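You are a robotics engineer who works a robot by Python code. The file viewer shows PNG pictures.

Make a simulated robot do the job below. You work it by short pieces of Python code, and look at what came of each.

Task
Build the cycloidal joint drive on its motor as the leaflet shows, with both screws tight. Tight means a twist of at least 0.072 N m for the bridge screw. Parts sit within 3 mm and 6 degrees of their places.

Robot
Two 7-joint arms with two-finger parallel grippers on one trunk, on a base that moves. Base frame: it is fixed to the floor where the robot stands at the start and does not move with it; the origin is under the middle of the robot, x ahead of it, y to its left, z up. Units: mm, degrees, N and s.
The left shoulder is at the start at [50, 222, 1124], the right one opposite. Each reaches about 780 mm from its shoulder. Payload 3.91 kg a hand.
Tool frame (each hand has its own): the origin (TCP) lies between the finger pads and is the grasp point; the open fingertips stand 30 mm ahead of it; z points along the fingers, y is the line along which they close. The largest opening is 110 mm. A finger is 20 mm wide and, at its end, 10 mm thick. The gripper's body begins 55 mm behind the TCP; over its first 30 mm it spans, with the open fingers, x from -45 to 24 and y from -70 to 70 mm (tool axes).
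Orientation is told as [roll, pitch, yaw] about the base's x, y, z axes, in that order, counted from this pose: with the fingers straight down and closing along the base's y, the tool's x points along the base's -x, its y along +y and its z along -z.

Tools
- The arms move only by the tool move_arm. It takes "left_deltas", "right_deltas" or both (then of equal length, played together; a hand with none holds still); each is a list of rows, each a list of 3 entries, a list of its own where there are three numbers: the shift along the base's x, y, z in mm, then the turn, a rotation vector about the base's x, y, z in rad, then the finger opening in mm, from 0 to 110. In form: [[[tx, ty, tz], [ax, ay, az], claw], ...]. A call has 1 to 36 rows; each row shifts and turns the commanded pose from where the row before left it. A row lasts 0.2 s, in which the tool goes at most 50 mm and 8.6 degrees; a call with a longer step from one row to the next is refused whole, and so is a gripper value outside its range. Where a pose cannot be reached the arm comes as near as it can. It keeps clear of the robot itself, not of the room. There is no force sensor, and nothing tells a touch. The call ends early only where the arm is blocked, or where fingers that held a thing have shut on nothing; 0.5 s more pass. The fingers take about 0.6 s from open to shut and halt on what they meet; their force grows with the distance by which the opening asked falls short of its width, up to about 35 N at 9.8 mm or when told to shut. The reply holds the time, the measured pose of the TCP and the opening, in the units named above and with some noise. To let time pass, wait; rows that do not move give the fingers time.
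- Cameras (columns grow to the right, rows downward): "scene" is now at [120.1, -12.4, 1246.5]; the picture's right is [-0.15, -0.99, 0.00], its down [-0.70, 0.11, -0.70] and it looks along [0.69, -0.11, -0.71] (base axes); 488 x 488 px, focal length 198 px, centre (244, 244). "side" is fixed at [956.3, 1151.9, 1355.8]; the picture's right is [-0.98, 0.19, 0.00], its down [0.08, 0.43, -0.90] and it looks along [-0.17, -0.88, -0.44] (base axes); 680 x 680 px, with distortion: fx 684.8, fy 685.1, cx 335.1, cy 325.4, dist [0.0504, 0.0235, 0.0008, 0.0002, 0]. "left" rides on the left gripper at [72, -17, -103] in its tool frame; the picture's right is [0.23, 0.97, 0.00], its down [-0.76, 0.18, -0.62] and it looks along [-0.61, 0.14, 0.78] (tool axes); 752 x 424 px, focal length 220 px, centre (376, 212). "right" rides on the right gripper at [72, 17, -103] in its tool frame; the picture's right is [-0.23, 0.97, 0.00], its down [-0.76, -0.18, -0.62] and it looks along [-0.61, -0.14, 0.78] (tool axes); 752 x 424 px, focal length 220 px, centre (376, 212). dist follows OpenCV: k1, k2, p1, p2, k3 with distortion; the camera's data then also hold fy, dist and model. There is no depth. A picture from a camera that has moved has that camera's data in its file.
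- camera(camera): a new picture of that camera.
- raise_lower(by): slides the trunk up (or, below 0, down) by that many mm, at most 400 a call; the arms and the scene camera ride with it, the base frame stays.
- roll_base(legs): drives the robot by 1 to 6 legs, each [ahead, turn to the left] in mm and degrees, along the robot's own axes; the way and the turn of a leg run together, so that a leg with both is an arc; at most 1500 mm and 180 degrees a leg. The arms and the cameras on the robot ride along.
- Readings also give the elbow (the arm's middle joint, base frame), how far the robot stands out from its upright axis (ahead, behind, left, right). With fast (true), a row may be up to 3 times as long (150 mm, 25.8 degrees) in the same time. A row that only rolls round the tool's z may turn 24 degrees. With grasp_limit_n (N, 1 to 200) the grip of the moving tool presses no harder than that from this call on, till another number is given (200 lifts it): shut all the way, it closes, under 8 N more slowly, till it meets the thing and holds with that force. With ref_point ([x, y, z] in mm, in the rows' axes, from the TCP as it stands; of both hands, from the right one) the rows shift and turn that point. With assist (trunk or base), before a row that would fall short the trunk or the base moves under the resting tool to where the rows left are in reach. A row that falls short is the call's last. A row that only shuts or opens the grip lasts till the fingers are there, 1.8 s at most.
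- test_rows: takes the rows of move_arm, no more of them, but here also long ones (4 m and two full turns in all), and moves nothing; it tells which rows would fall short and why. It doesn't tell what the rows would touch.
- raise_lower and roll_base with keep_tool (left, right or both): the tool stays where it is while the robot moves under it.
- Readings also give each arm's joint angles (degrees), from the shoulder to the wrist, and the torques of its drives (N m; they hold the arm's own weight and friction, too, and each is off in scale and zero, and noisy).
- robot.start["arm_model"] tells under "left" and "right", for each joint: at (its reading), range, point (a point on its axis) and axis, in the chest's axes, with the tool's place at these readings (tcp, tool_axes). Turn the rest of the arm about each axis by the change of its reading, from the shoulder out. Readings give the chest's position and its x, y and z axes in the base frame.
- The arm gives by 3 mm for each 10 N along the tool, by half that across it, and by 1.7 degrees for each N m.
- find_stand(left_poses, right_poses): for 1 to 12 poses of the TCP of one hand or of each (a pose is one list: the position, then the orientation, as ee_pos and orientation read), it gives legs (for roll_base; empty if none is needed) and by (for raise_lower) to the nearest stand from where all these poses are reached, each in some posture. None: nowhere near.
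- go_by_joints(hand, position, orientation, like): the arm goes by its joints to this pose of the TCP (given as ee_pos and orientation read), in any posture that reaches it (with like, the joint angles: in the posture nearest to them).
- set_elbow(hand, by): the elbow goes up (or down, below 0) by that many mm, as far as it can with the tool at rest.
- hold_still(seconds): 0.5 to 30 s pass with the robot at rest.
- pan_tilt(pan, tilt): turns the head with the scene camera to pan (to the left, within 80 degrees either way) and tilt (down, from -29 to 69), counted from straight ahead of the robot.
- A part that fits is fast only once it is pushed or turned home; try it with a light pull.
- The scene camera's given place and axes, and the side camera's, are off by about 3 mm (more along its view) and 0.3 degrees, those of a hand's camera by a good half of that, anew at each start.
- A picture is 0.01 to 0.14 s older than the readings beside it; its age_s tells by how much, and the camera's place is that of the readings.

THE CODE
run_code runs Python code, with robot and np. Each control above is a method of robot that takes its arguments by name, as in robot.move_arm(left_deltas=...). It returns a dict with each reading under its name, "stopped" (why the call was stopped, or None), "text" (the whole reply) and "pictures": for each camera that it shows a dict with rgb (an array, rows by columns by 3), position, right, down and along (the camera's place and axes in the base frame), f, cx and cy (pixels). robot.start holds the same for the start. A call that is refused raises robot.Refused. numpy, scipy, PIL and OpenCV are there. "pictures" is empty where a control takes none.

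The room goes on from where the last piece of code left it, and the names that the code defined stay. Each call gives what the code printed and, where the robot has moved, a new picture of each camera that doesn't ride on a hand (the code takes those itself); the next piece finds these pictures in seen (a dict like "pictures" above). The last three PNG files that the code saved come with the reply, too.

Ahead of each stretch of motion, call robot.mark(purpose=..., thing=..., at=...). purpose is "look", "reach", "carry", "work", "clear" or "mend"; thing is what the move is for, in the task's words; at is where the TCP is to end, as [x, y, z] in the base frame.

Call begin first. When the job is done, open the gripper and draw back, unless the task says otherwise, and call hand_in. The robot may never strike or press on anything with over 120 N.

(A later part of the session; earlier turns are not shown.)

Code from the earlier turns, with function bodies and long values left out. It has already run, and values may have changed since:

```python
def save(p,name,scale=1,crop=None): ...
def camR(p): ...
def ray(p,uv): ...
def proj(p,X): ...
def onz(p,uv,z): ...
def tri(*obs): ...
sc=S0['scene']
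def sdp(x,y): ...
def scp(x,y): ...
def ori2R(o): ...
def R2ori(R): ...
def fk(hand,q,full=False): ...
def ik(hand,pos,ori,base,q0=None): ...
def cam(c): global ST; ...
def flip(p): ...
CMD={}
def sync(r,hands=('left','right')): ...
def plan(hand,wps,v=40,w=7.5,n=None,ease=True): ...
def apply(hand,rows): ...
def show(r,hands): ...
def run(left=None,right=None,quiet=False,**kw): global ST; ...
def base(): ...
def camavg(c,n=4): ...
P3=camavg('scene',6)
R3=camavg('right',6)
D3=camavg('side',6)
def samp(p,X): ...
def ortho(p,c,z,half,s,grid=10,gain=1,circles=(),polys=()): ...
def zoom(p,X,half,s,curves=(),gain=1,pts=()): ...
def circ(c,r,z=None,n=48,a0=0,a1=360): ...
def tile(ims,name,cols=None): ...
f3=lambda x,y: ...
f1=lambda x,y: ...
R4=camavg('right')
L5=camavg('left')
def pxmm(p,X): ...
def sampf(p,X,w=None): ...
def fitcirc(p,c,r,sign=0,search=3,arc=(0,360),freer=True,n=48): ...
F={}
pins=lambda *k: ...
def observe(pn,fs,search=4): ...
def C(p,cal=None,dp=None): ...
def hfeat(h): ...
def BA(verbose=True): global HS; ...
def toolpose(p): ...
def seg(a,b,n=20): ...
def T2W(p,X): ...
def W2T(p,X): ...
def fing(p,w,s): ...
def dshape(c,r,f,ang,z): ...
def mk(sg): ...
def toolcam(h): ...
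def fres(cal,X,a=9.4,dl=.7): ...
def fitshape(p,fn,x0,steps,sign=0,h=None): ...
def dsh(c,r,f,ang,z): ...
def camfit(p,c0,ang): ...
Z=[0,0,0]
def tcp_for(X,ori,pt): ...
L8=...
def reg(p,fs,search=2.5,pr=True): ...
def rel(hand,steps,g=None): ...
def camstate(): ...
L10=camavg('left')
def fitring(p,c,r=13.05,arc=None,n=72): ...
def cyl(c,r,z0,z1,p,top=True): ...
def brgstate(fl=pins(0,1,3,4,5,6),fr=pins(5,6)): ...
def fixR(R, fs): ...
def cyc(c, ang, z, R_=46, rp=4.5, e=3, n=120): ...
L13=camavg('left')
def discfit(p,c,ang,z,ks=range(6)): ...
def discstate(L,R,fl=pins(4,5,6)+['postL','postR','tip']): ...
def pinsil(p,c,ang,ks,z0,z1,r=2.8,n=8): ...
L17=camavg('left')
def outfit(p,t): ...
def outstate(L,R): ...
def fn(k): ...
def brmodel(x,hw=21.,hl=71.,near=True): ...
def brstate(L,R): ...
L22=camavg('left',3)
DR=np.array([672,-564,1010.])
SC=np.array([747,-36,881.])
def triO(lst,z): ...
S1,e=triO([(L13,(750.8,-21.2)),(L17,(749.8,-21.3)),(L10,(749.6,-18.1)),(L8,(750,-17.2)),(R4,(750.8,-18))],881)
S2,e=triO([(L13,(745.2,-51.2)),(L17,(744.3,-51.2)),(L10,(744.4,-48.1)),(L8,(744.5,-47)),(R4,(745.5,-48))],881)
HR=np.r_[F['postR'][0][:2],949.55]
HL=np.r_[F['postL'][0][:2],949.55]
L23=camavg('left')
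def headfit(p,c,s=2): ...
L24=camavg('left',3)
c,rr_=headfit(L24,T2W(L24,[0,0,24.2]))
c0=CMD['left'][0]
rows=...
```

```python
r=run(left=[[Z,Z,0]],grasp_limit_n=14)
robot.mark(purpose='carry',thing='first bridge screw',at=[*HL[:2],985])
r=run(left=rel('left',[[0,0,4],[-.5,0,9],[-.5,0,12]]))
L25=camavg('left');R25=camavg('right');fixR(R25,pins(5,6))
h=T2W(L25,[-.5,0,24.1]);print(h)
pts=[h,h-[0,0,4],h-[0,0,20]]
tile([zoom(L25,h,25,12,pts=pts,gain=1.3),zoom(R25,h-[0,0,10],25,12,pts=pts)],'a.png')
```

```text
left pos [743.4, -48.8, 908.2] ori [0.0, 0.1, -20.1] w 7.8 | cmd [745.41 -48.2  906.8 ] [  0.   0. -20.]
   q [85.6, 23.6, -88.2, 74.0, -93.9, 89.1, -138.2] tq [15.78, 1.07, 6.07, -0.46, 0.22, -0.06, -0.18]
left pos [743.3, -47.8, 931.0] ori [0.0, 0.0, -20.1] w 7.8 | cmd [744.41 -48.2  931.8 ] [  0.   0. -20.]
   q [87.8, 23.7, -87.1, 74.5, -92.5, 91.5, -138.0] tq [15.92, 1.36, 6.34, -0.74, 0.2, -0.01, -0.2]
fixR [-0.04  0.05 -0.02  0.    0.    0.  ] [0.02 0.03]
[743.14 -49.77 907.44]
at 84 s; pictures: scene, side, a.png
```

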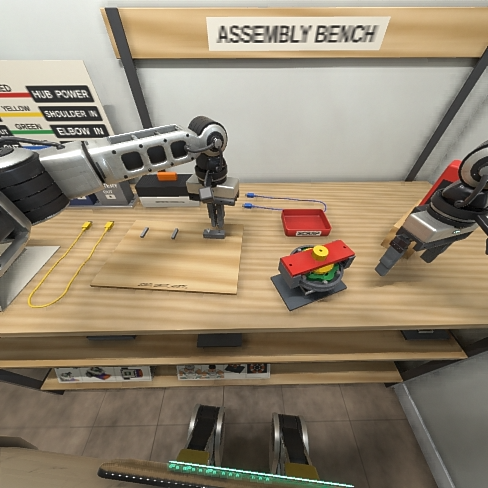

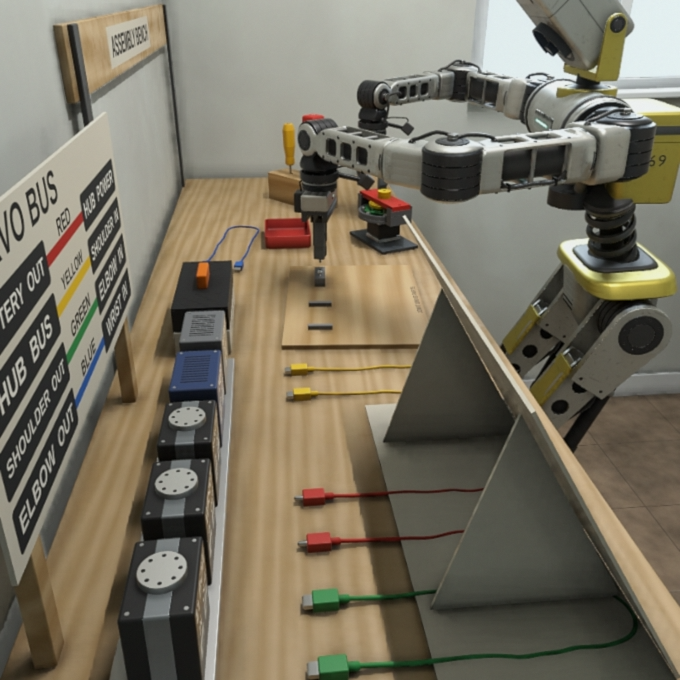

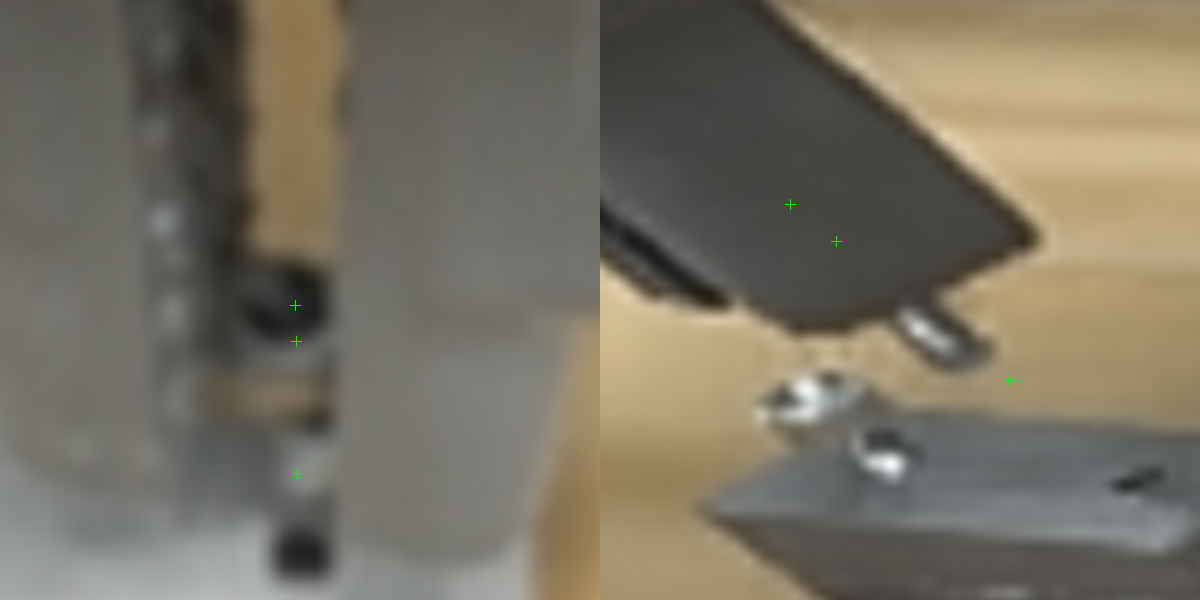

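```python
STIP=np.array([-.7,.35,41.3])
tg=tcp_for(HL+[0,0,5],[0,0,-25],STIP)+[1.7,0,.2]
c0=CMD['left'][0]
rows=plan('left',[([660,-110,1010],[0,0,-23],None),(tg+[0,0,20],[0,0,-25],None)],v=36)+rel('left',[[0,0,-9],[0,0,-7],[0,0,-4]])
r=run(left=rows)
L26=camavg('left')
F['HL']=[HL.copy(),2.8,-1];F['HR']=[HR.copy(),2.8,-1]
save(flip(L26),'a.png',3,(200,150,752,424))
```

```text
left pos [548.6, -187.2, 996.1] ori [0.1, 0.0, -25.2] w 7.8 | cmd [ 549.75 -187.31  996.05] [  0.   0. -25.]
   q [95.7, 4.5, -84.3, 94.2, -83.9, 95.7, -103.3] tq [12.72, 2.04, 6.6, -1.07, 0.08, -0.16, -0.16]
at 87 s; pictures: scene, side, a.png
```

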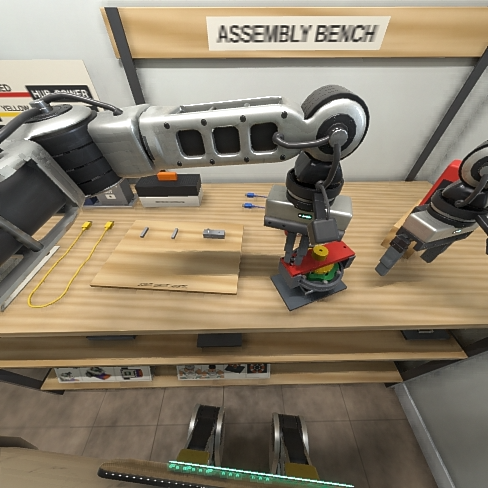

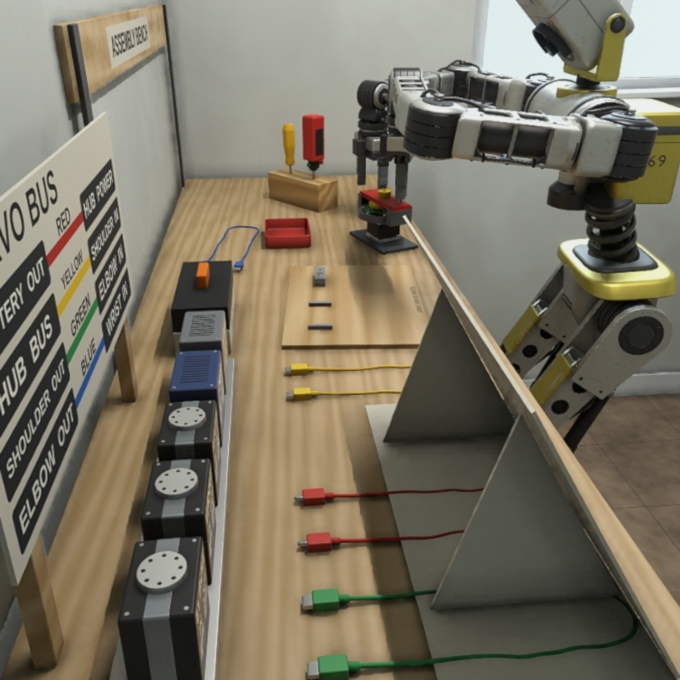

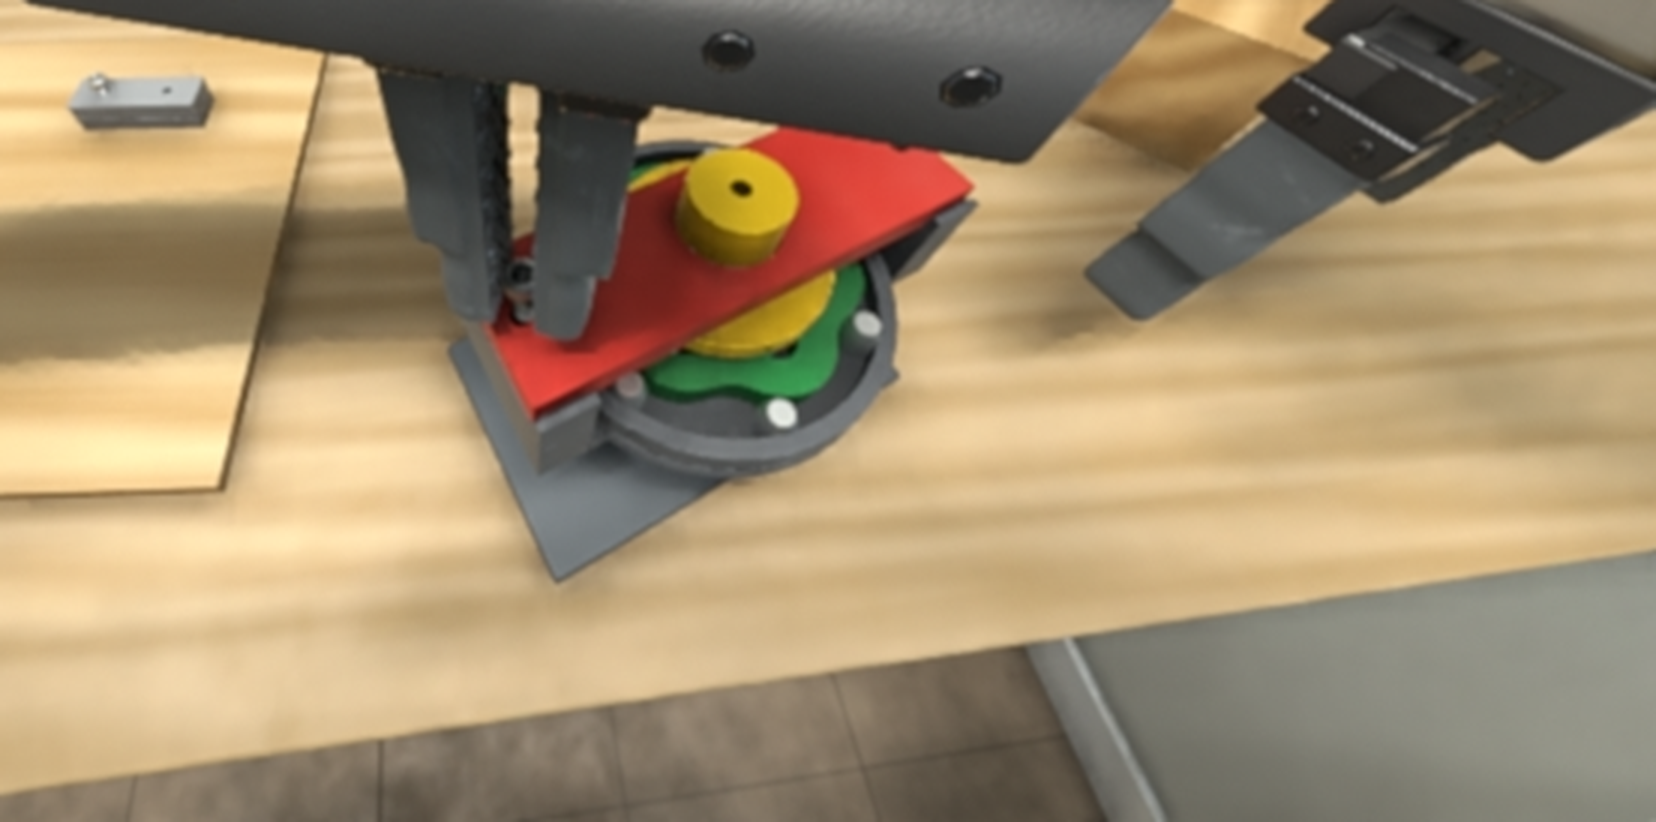

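```python
def scrstate(L,H,fl):
    reg(L,fl);t=T2W(L,STIP);print('tip',t,'err',t-H,R2ori(toolpose(L)[1]))
    h=T2W(L,STIP-[0,0,17.2])
    tile([zoom(L,t,18,18,[circ(H,2.8,n=24),circ(t,1.6,n=16),circ(h,4,n=24)],1.4),zoom(L,t,18,18,gain=1.4)],'a.png');return t-H
e=scrstate(L26,HL,pins(4,5,6)+['hubH'])
```

```text
reg left [-0.36  0.55  0.18 -0.01  0.02 -0.03] [0.58 0.15 0.09 0.54]
tip [ 548.11 -187.52  955.26] err [-0.72 -0.23  5.71] [  0.09   0.03 -25.14]
at 87 s; pictures: a.png
```

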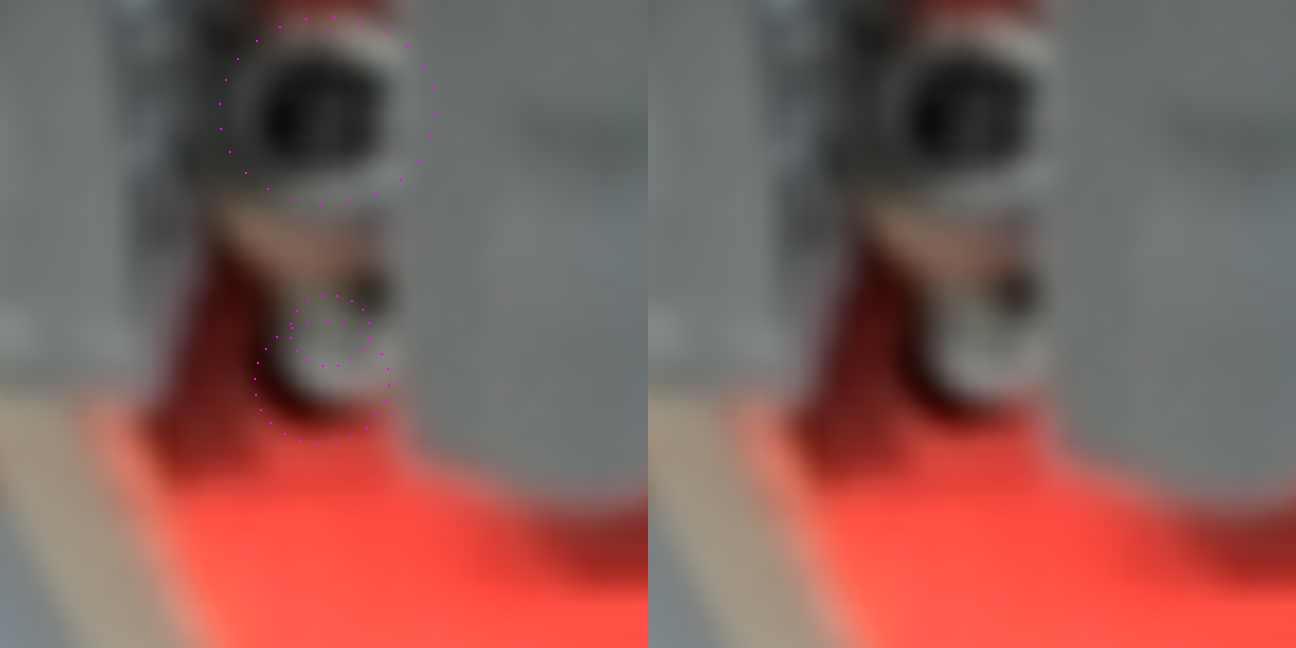

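```python
F['blk2']=[np.r_[S2[:2],873.7],2,-1];F['S1']=[S1.copy(),2.6,-1]
reg(L25,['blk2','S1'],2)
print(toolpose(L25)[0])
def fingbox(L,w,s):
    y0=s*w/2;y1=s*(w/2+10)
    return [T2W(L,seg(*ab)) for ab in [([9.4,y0,30],[-9.4,y0,30]),([9.4,y1,30],[-9.4,y1,30]),([-9.4,y0,30],[-9.4,y1,30]),([9.4,y0,30],[9.4,y1,30]),([-9.4,y1,30],[-9.4,y1,0]),([9.4,y1,30],[9.4,y1,0])]]
def shank(L): return [circ(T2W(L,STIP),2,n=20),circ(T2W(L,STIP-[0,0,8]),2,n=20)]
D26=camavg('side',8);P26=camavg('scene',8);reg(P26,pins(5,6)+['hubH','HR'])
t=T2W(L26,STIP)
tile([zoom(R25,T2W(L25,STIP-[0,0,8]),16,20,fingbox(L25,8,-1)+shank(L25)),zoom(L25,T2W(L25,STIP),16,20,shank(L25),1.3),zoom(D26,t,16,20,fingbox(L26,8,1)+shank(L26),1.3),zoom(P26,t,16,20,shank(L26)+[circ(HL,2.8,n=20)],1.2)],'a.png',2)
```

```text
reg left [-0.64  0.39  0.66  0.02  0.01 -0.02] [0.39 0.14]
[742.03 -49.22 932.18]
reg scene [ 0.51 -0.34 -0.9   0.02  0.01  0.02] [0.07 0.14 0.35 0.15]
at 87 s; pictures: a.png
```

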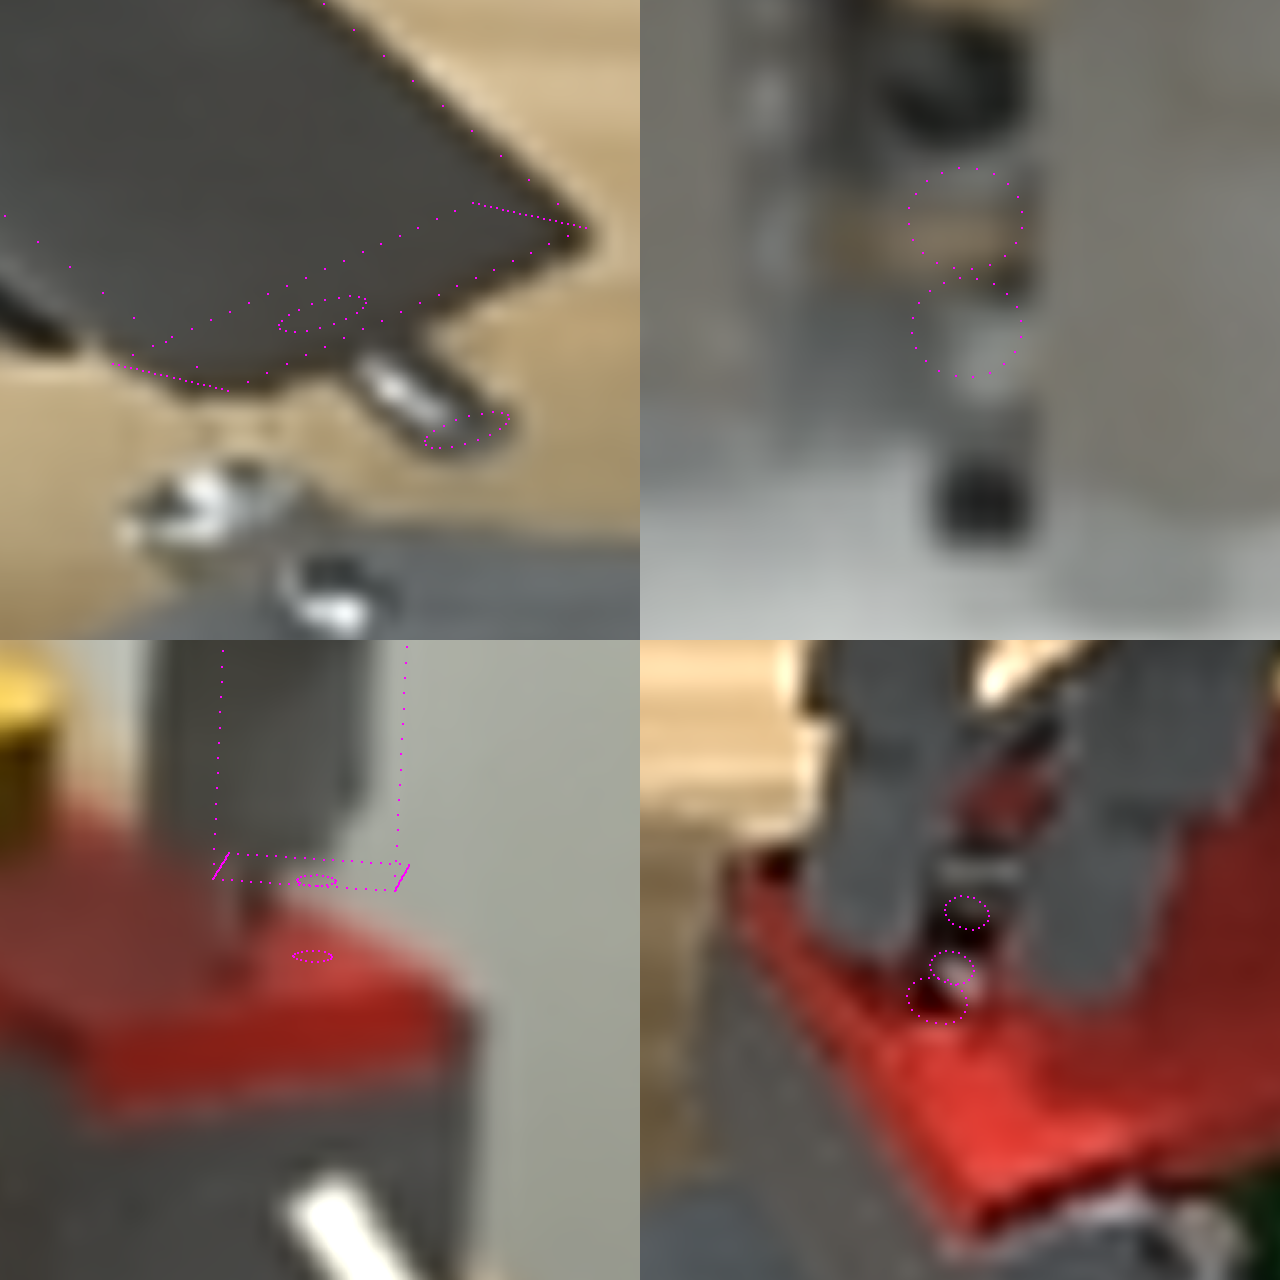

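```python
STIP=np.array([0,0,41.3])
r=run(left=rel('left',[[1.1,.15,-2],[.5,.05,-2.3]]))
L27=camavg('left');e=scrstate(L27,HL,pins(5,6)+['hubH'])
P27=camavg('scene',8);reg(P27,pins(5,6)+['hubH','HR']);t=T2W(L27,STIP)
tile([zoom(P27,t,16,20,shank(L27)+[circ(HL,2.8,n=20)],1.2)],'b.png')
```

```text
left pos [550.8, -188.0, 990.8] ori [0.0, 0.0, -25.1] w 7.8 | cmd [ 551.35 -187.11  991.75] [  0.   0. -25.]
   q [95.3, 4.5, -84.7, 94.0, -84.4, 95.3, -103.6] tq [12.74, 1.1, 6.54, -1.6, 0.12, -0.15, -0.21]
reg left [-0.31  0.23 -1.36 -0.03  0.02  0.  ] [0.07 0.14 0.12]
tip [ 549.6  -188.15  950.09] err [ 0.77 -0.86  0.54] [ -0.05   0.11 -25.01]
reg scene [ 0.48 -0.31 -0.87  0.01  0.01  0.03] [0.06 0.18 0.34 0.17]
at 88 s; pictures: scene, side, a.png, b.png
```

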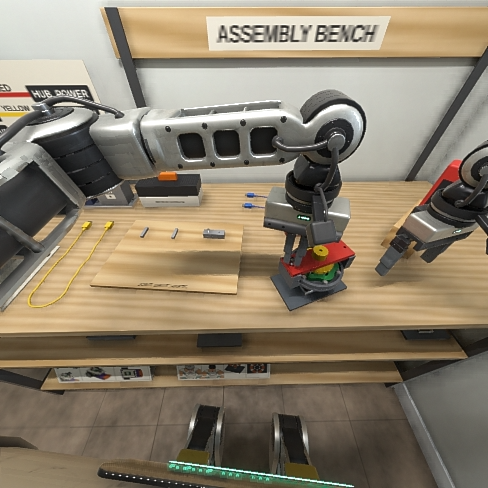

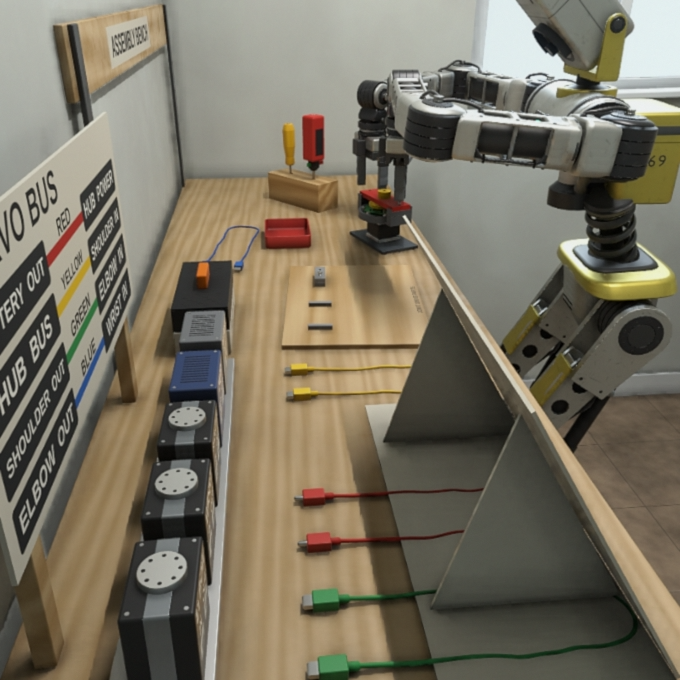

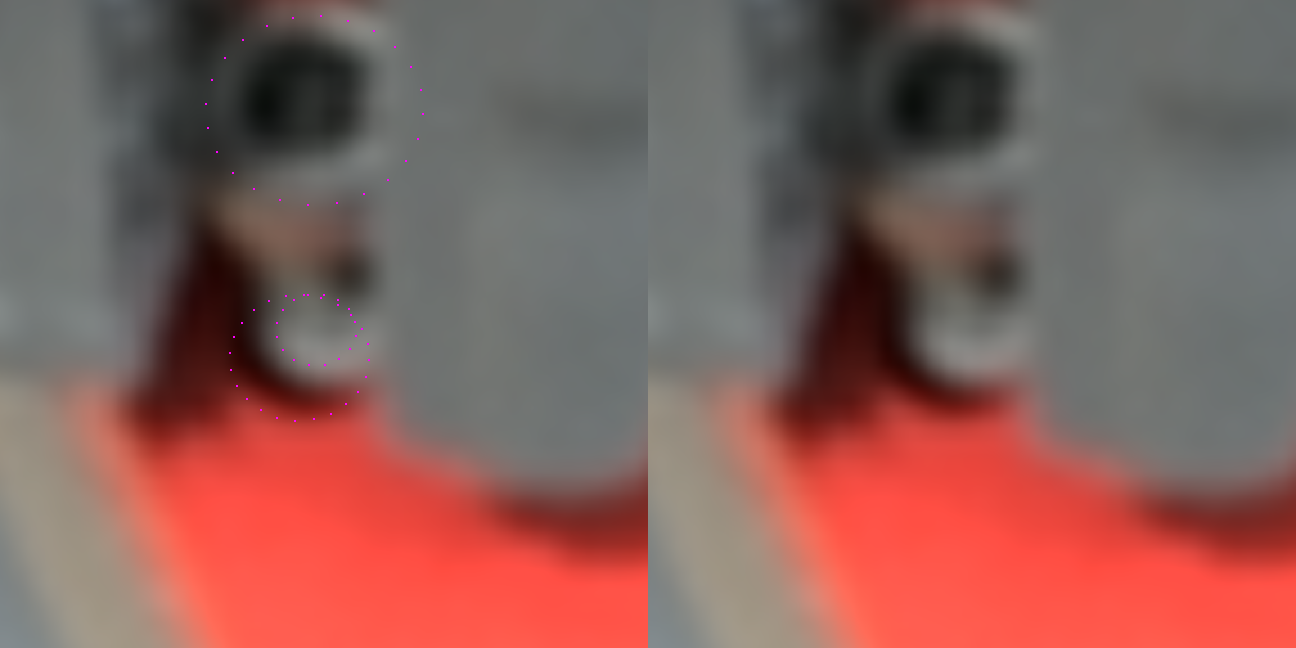

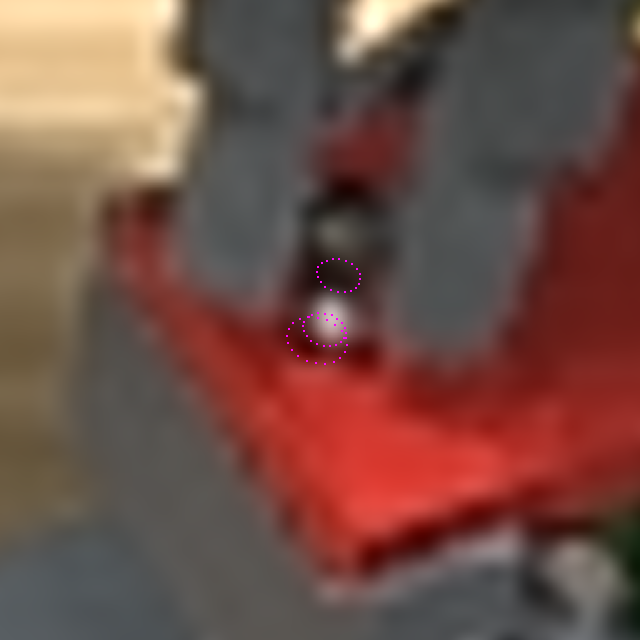

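```python
r=run(left=rel('left',[[-.15,.8,-.4],[-.15,0,-1.4],[-.2,0,-2.5],[0,0,-3],[0,0,-2.5]]))
L28=camavg('left');e=scrstate(L28,HL,pins(5,6)+['hubH'])
```

```text
left pos [550.6, -186.6, 982.3] ori [0.0, 0.1, -25.2] w 8.1 | cmd [ 550.85 -186.31  981.95] [  0.   0. -25.]
   q [94.3, 4.9, -85.5, 94.7, -85.2, 94.4, -103.5] tq [12.79, 2.08, 6.66, -1.39, 0.02, 0.08, -0.23]
reg left [-0.49  0.29 -0.44 -0.04  0.04  0.03] [0.06 0.05 0.13]
tip [ 549.14 -187.15  940.62] err [ 0.31  0.14 -8.93] [ -0.14   0.   -25.13]
at 89 s; pictures: scene, side, a.png
```

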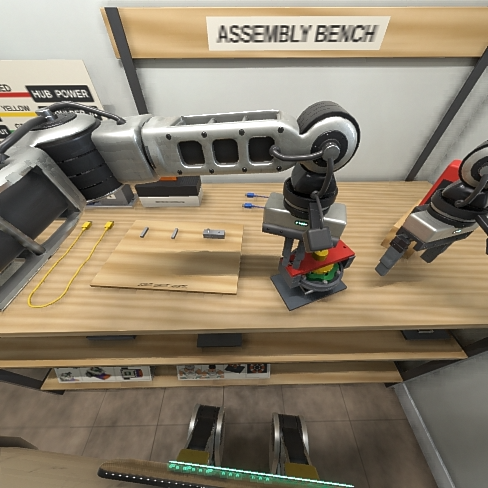

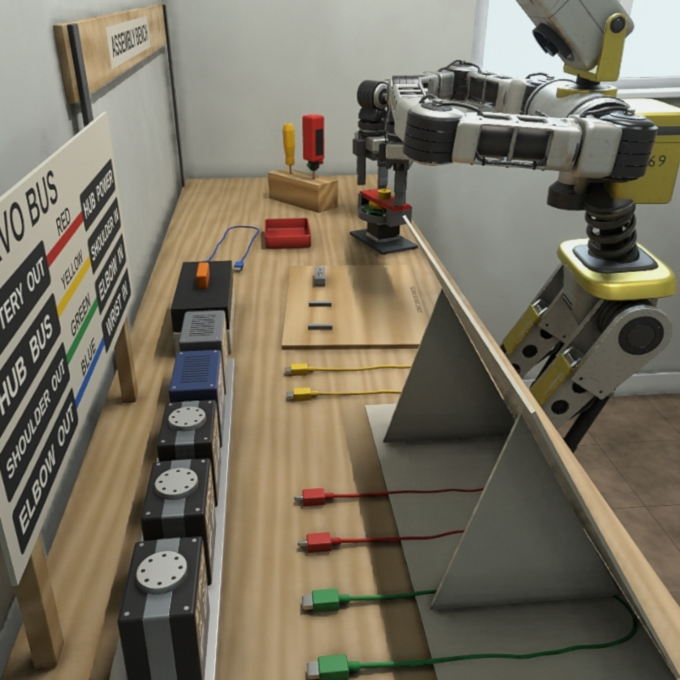

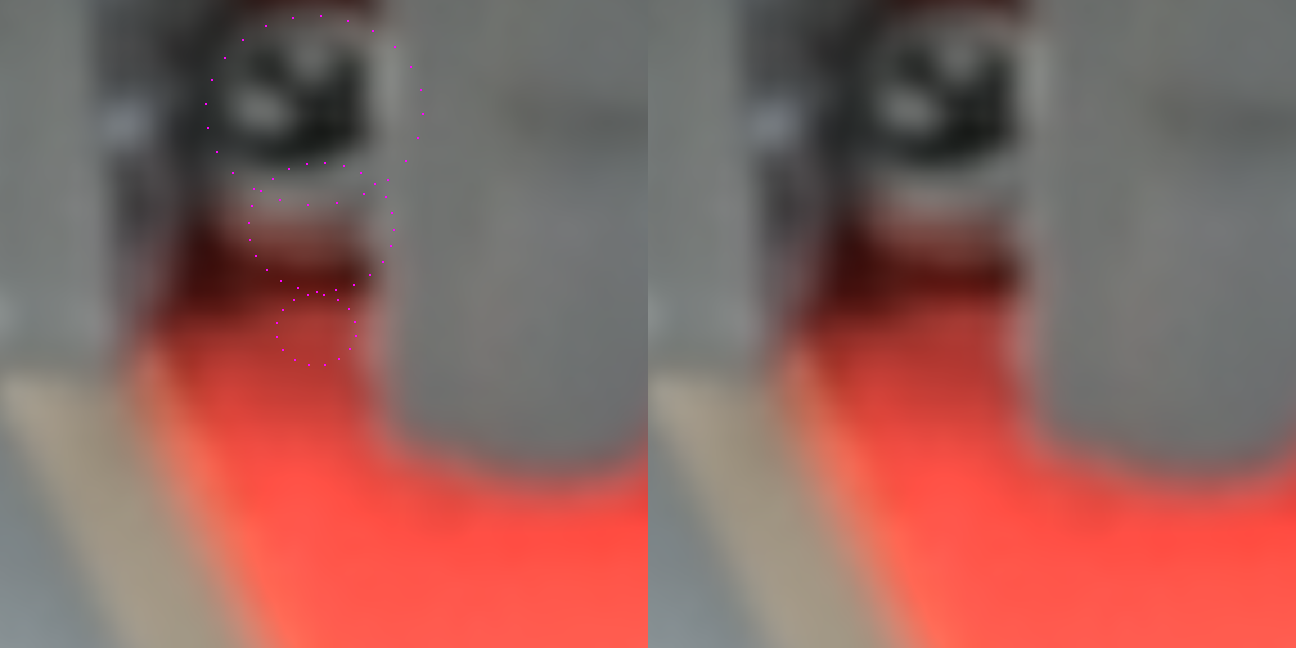

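```python
zr=zoom(R4,DR+[0,0,-20],90,5);zp=zoom(P3,DR,50,9);zs=zoom(sc,DR,45,10)
reg(sc,['pin2','pin4','pin5','pin6','postL','brN','brF'],4)
def t3(a=None,b=None,c=None):
    o=[]
    if a:o.append((C(R4),zr.uv(*a)))
    if b:o.append((C(P3),zp.uv(b[0]-900,b[1])))
    if c:o.append((C(sc),zs.uv(c[0]-900,c[1]-900)))
    return tri(*o)
for n,a in dict(TL=[(699,146),(1366,335),(1347,1240)],TR=[None,(1496,375),(1432,1258)],BL=[(331,538),(1192,562),(1232,1452)],BR=[(500,582),(1301,606),(1315,1477)],hole=[(180,748),(1118,733),(1203,1626)],top=[None,(1556,198),(1475,1113)]).items(): print(n,t3(*a))
print('TR',tri((C(R4),f1(1474,115)),(C(P3),zp.uv(596,375))))
print('block foot',tri((C(R4),f1(1143,488)),(C(R3),f1(886,462)),(C(P3),(1224/3,775/3))))
```

```text
reg scene [ 0.31  0.3  -0.36 -0.07  0.04  0.05] [0.24 0.21 0.05 0.04 0.1  0.09 0.2 ]
TL (array([ 665.5 , -536.19, 1044.6 ]), [[-0.4, 1.0], [0.1, 0.1], [-0.1, 0.2]])
TR (array([ 638.38, -540.02, 1048.86]), [[-0.0, 0.0], [0.0, -0.0]])
BL (array([ 664.41, -532.88,  982.58]), [[-1.7, 1.5], [-0.6, 0.1], [-0.0, 0.4]])
BR (array([ 642.47, -544.65,  983.51]), [[-1.5, 1.2], [-0.3, 0.0], [-0.1, 0.3]])
hole (array([ 666.8 , -556.23,  921.41]), [[-1.1, 1.0], [-0.0, 0.1], [-0.3, 0.3]])
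top (array([ 662.36, -553.29, 1078.03]), [[0.1, -0.1], [-0.1, 0.1]])
TR (array([ 644.33, -549.39, 1044.49]), [[-0.3, 0.9], [-0.0, 0.3]])
block foot (array([ 609.45, -532.62,  852.97]), [[-1.1, 0.8], [-0.0, -0.1], [-0.6, 0.3]])
at 89 s; pictures: none, as the robot has not moved
```

```python
robot.mark(purpose='clear',thing='first bridge screw',at=[549,-187,1005])
r=run(left=[[Z,Z,19]],quiet=True)
L29=camavg('left',3)
c=CMD['left'][0]
rl=plan('left',[(c+[0,0,24],None,19),([660,-95,1000],[0,0,-20],19),(np.r_[S1[:2],938]+[1.9,1.2,0],[0,0,-16],19)],v=34)+rel('left',[[0,0,-12],[0,0,-7]],19)
rr=plan('right',[([560,-440,1020],[0,0,-20],100),([605,-470,1075],[0,0,-54],84),([660,-549,1070],[0,0,-60],76)],n=len(rl))
t=robot.test_rows(left_deltas=rl,right_deltas=rr)['text'];print(len(rl),len(rr),t)
assert 'every row' in t
robot.mark(purpose='reach',thing='second bridge screw and power screwdriver',at=[*S1[:2],919])
r=run(left=rl,right=rr)
L30=camavg('left');R30=camavg('right')
c,rr_=headfit(L30,S1);print(c,rr_,W2T(L30,c),toolpose(L30)[0])
tile([ortho(L30,S1,S1[2],12,25,5,circles=[(*c[:2],rr_),(*c[:2],4)]),zoom(L29,HL,30,10)],'a.png');save(flip(R30),'b.png',2)
```

```text
13 13 every row is in reach
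left pos [748.8, -19.5, 920.3] ori [-0.2, 0.1, -16.2] w 18.9 | cmd [750.72 -18.93 919.  ] [  0.   0. -16.]
   q [86.9, 28.2, -87.9, 76.3, -92.6, 89.9, -136.6] tq [14.99, 1.58, 6.43, -0.38, 0.14, -0.06, -0.14]
right pos [658.4, -551.0, 1068.6] ori [-0.2, 0.0, -60.0] w 76.3 | cmd [ 660. -549. 1070.] [  0.   0. -60.]
   q [107.8, 44.5, -95.7, 53.0, -84.0, 103.2, -123.1] tq [13.01, -2.06, 3.4, 0.03, -0.03, -0.16, 0.1]
[749.08 -20.71 883.16] 2.8614995211646415 [ 0.25 -0.56 36.04] [749.53 -20.14 919.19]
at 93 s; pictures: scene, side, a.png, b.png
```

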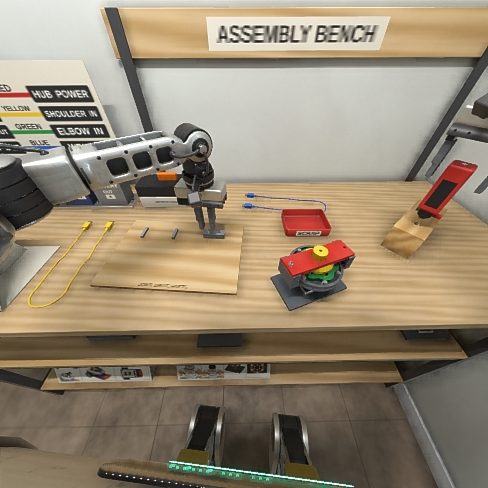

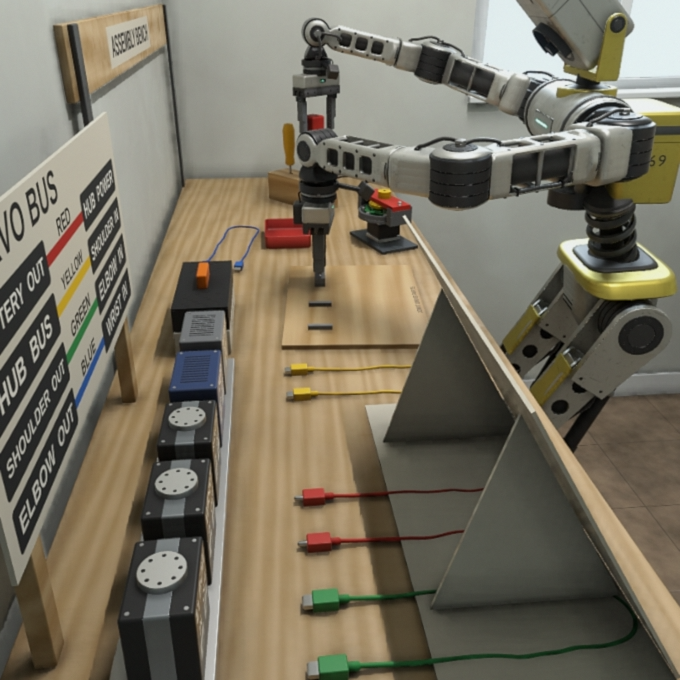

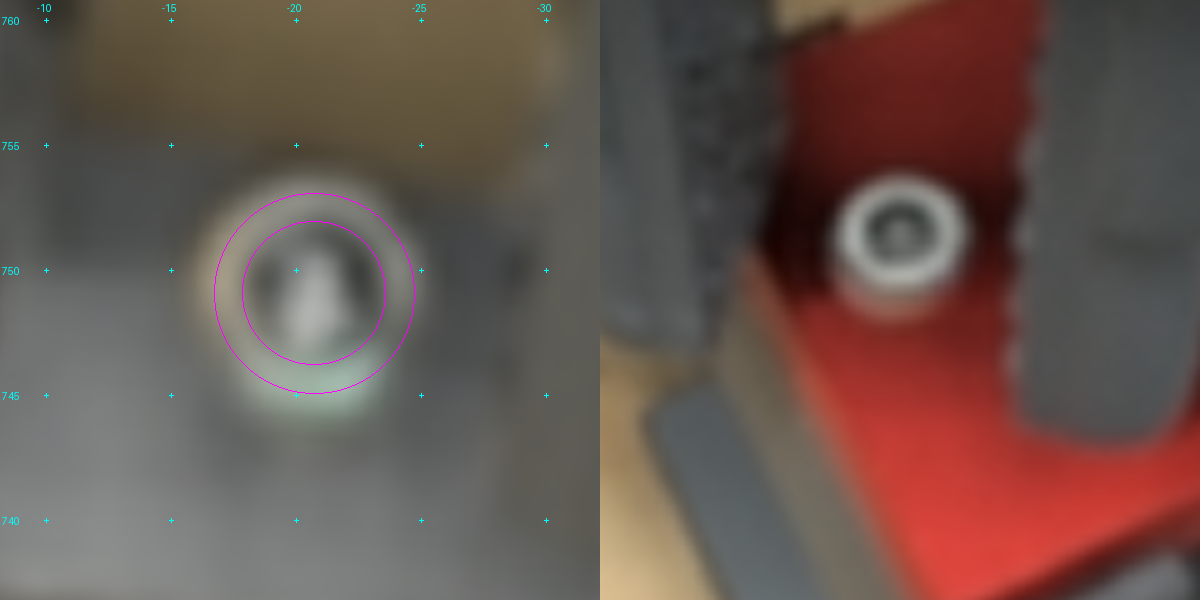

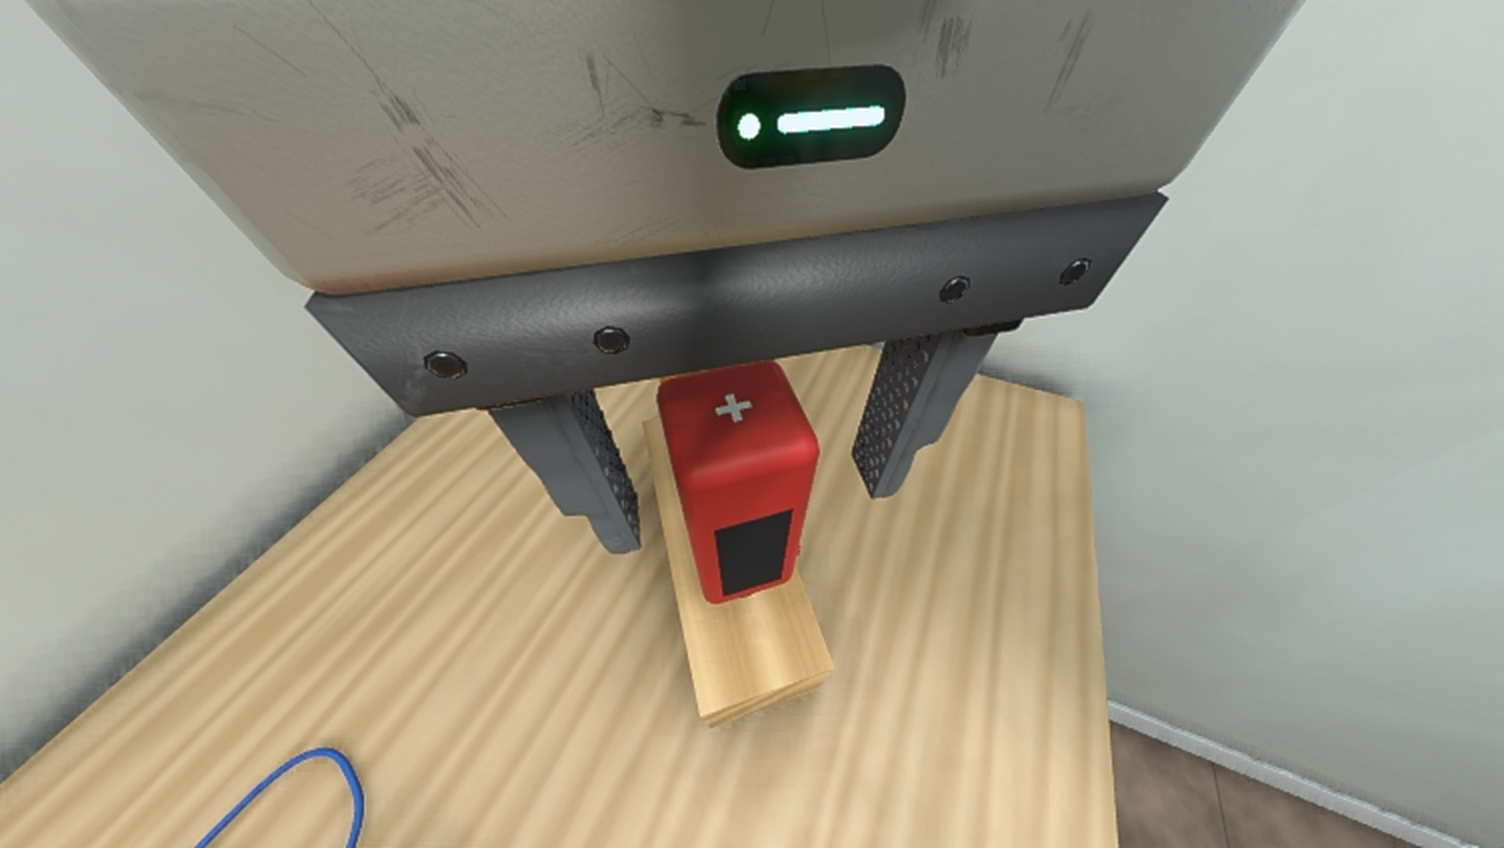

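```python
robot.mark(purpose='reach',thing='second bridge screw',at=[*S1[:2],907.3])
r=run(left=rel('left',[[-.4,-.6,-4],[0,0,-5.2],[0,0,-3]],19)+[[Z,Z,19],[Z,Z,0]])
robot.mark(purpose='carry',thing='second bridge screw',at=[*HR[:2],982])
tg=tcp_for(HR+[0,0,12],[0,0,-35],STIP)+[1.9,.2,.2]
c0=CMD['left'][0].copy()
pre=rel('left',[[0,0,4],[-.5,0,9],[-.5,0,14]]);sv=list(CMD['left']);apply('left',pre)
rows=pre+plan('left',[([690,-150,1012],[0,0,-26],None),(tg+[0,0,17],[0,0,-35],None)],v=36)+rel('left',[[0,0,-7],[0,0,-6],[0,0,-4]]);CMD['left']=sv
t=robot.test_rows(left_deltas=rows)['text'];print(t);assert 'every row' in t
r=run(left=rows)
L31=camavg('left');save(flip(L31),'b.png',3,(100,150,600,424))
```

```text
left pos [749.5, -20.7, 906.9] ori [-0.1, 0.1, -16.2] w 8.4 | cmd [750.32 -19.53 906.8 ] [  0.   0. -16.]
   q [85.8, 28.0, -88.4, 76.0, -93.4, 88.7, -136.6] tq [15.33, 1.17, 6.41, -0.77, 0.14, -0.09, -0.21]
every row is in reach
left pos [583.5, -311.7, 1002.2] ori [-0.1, 0.1, -35.0] w 8.4 | cmd [ 583.86 -310.55 1003.05] [  0.   0. -35.]
   q [97.0, -22.2, -84.4, 49.2, -87.0, 96.4, -131.6] tq [13.22, 1.79, 4.96, -1.26, 0.1, -0.17, -0.22]
at 98 s; pictures: scene, side, b.png
```

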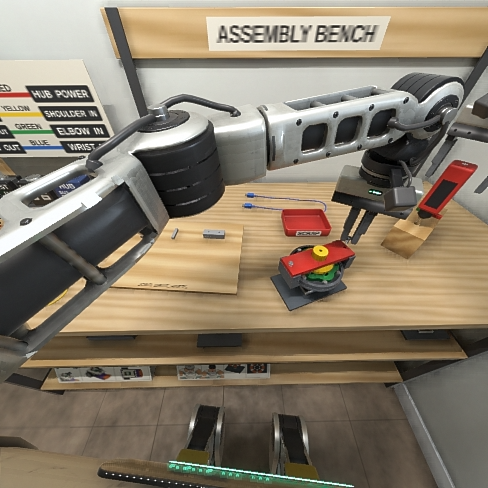

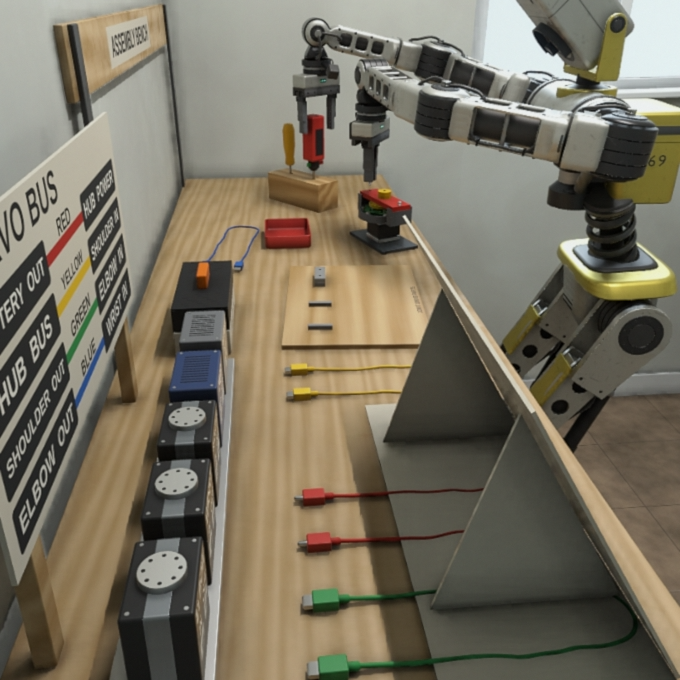

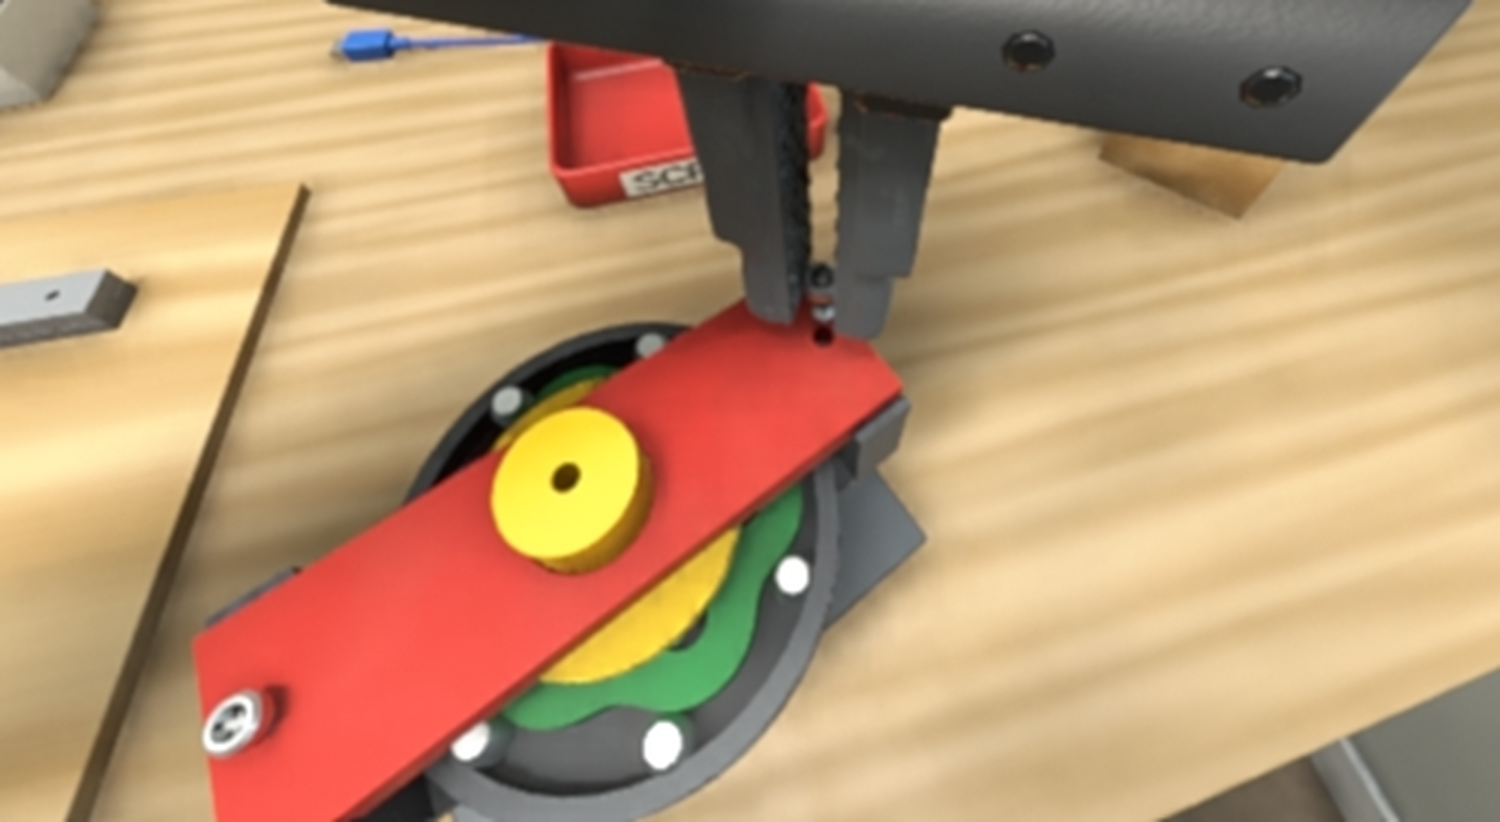

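```python
e=scrstate(L31,HR,pins(1,2,5,6)+['hubH'])
c,rr_,_=fitcirc(L31,HR,2.7,-1,1.5);print('hole seen',c-HR,rr_)
P31=camavg('scene',8);reg(P31,pins(5,6)+['hubH']);t=T2W(L31,STIP)
tile([zoom(P31,t,16,20,shank(L31)+[circ(HR,2.8,n=20)],1.2),zoom(L31,HL+[0,0,4],26,12,[circ(HL+[0,0,7.4],4),circ(HL+[0,0,4.2],4),circ(HL,2.7)])],'b.png')
```

```text
reg left [-0.58 -1.01 -0.86 -0.03 -0.01 -0.02] [0.3  0.13 0.07 0.09 0.09]
tip [ 582.25 -311.17  960.56] err [ 0.29 -0.41 11.01] [ -0.16   0.03 -34.86]
hole seen [-0.45 -0.05  0.  ] 2.598637506757509
reg scene [ 0.2  -0.24 -0.53 -0.    0.    0.02] [0.09 0.31 0.15]
at 98 s; pictures: a.png, b.png
```

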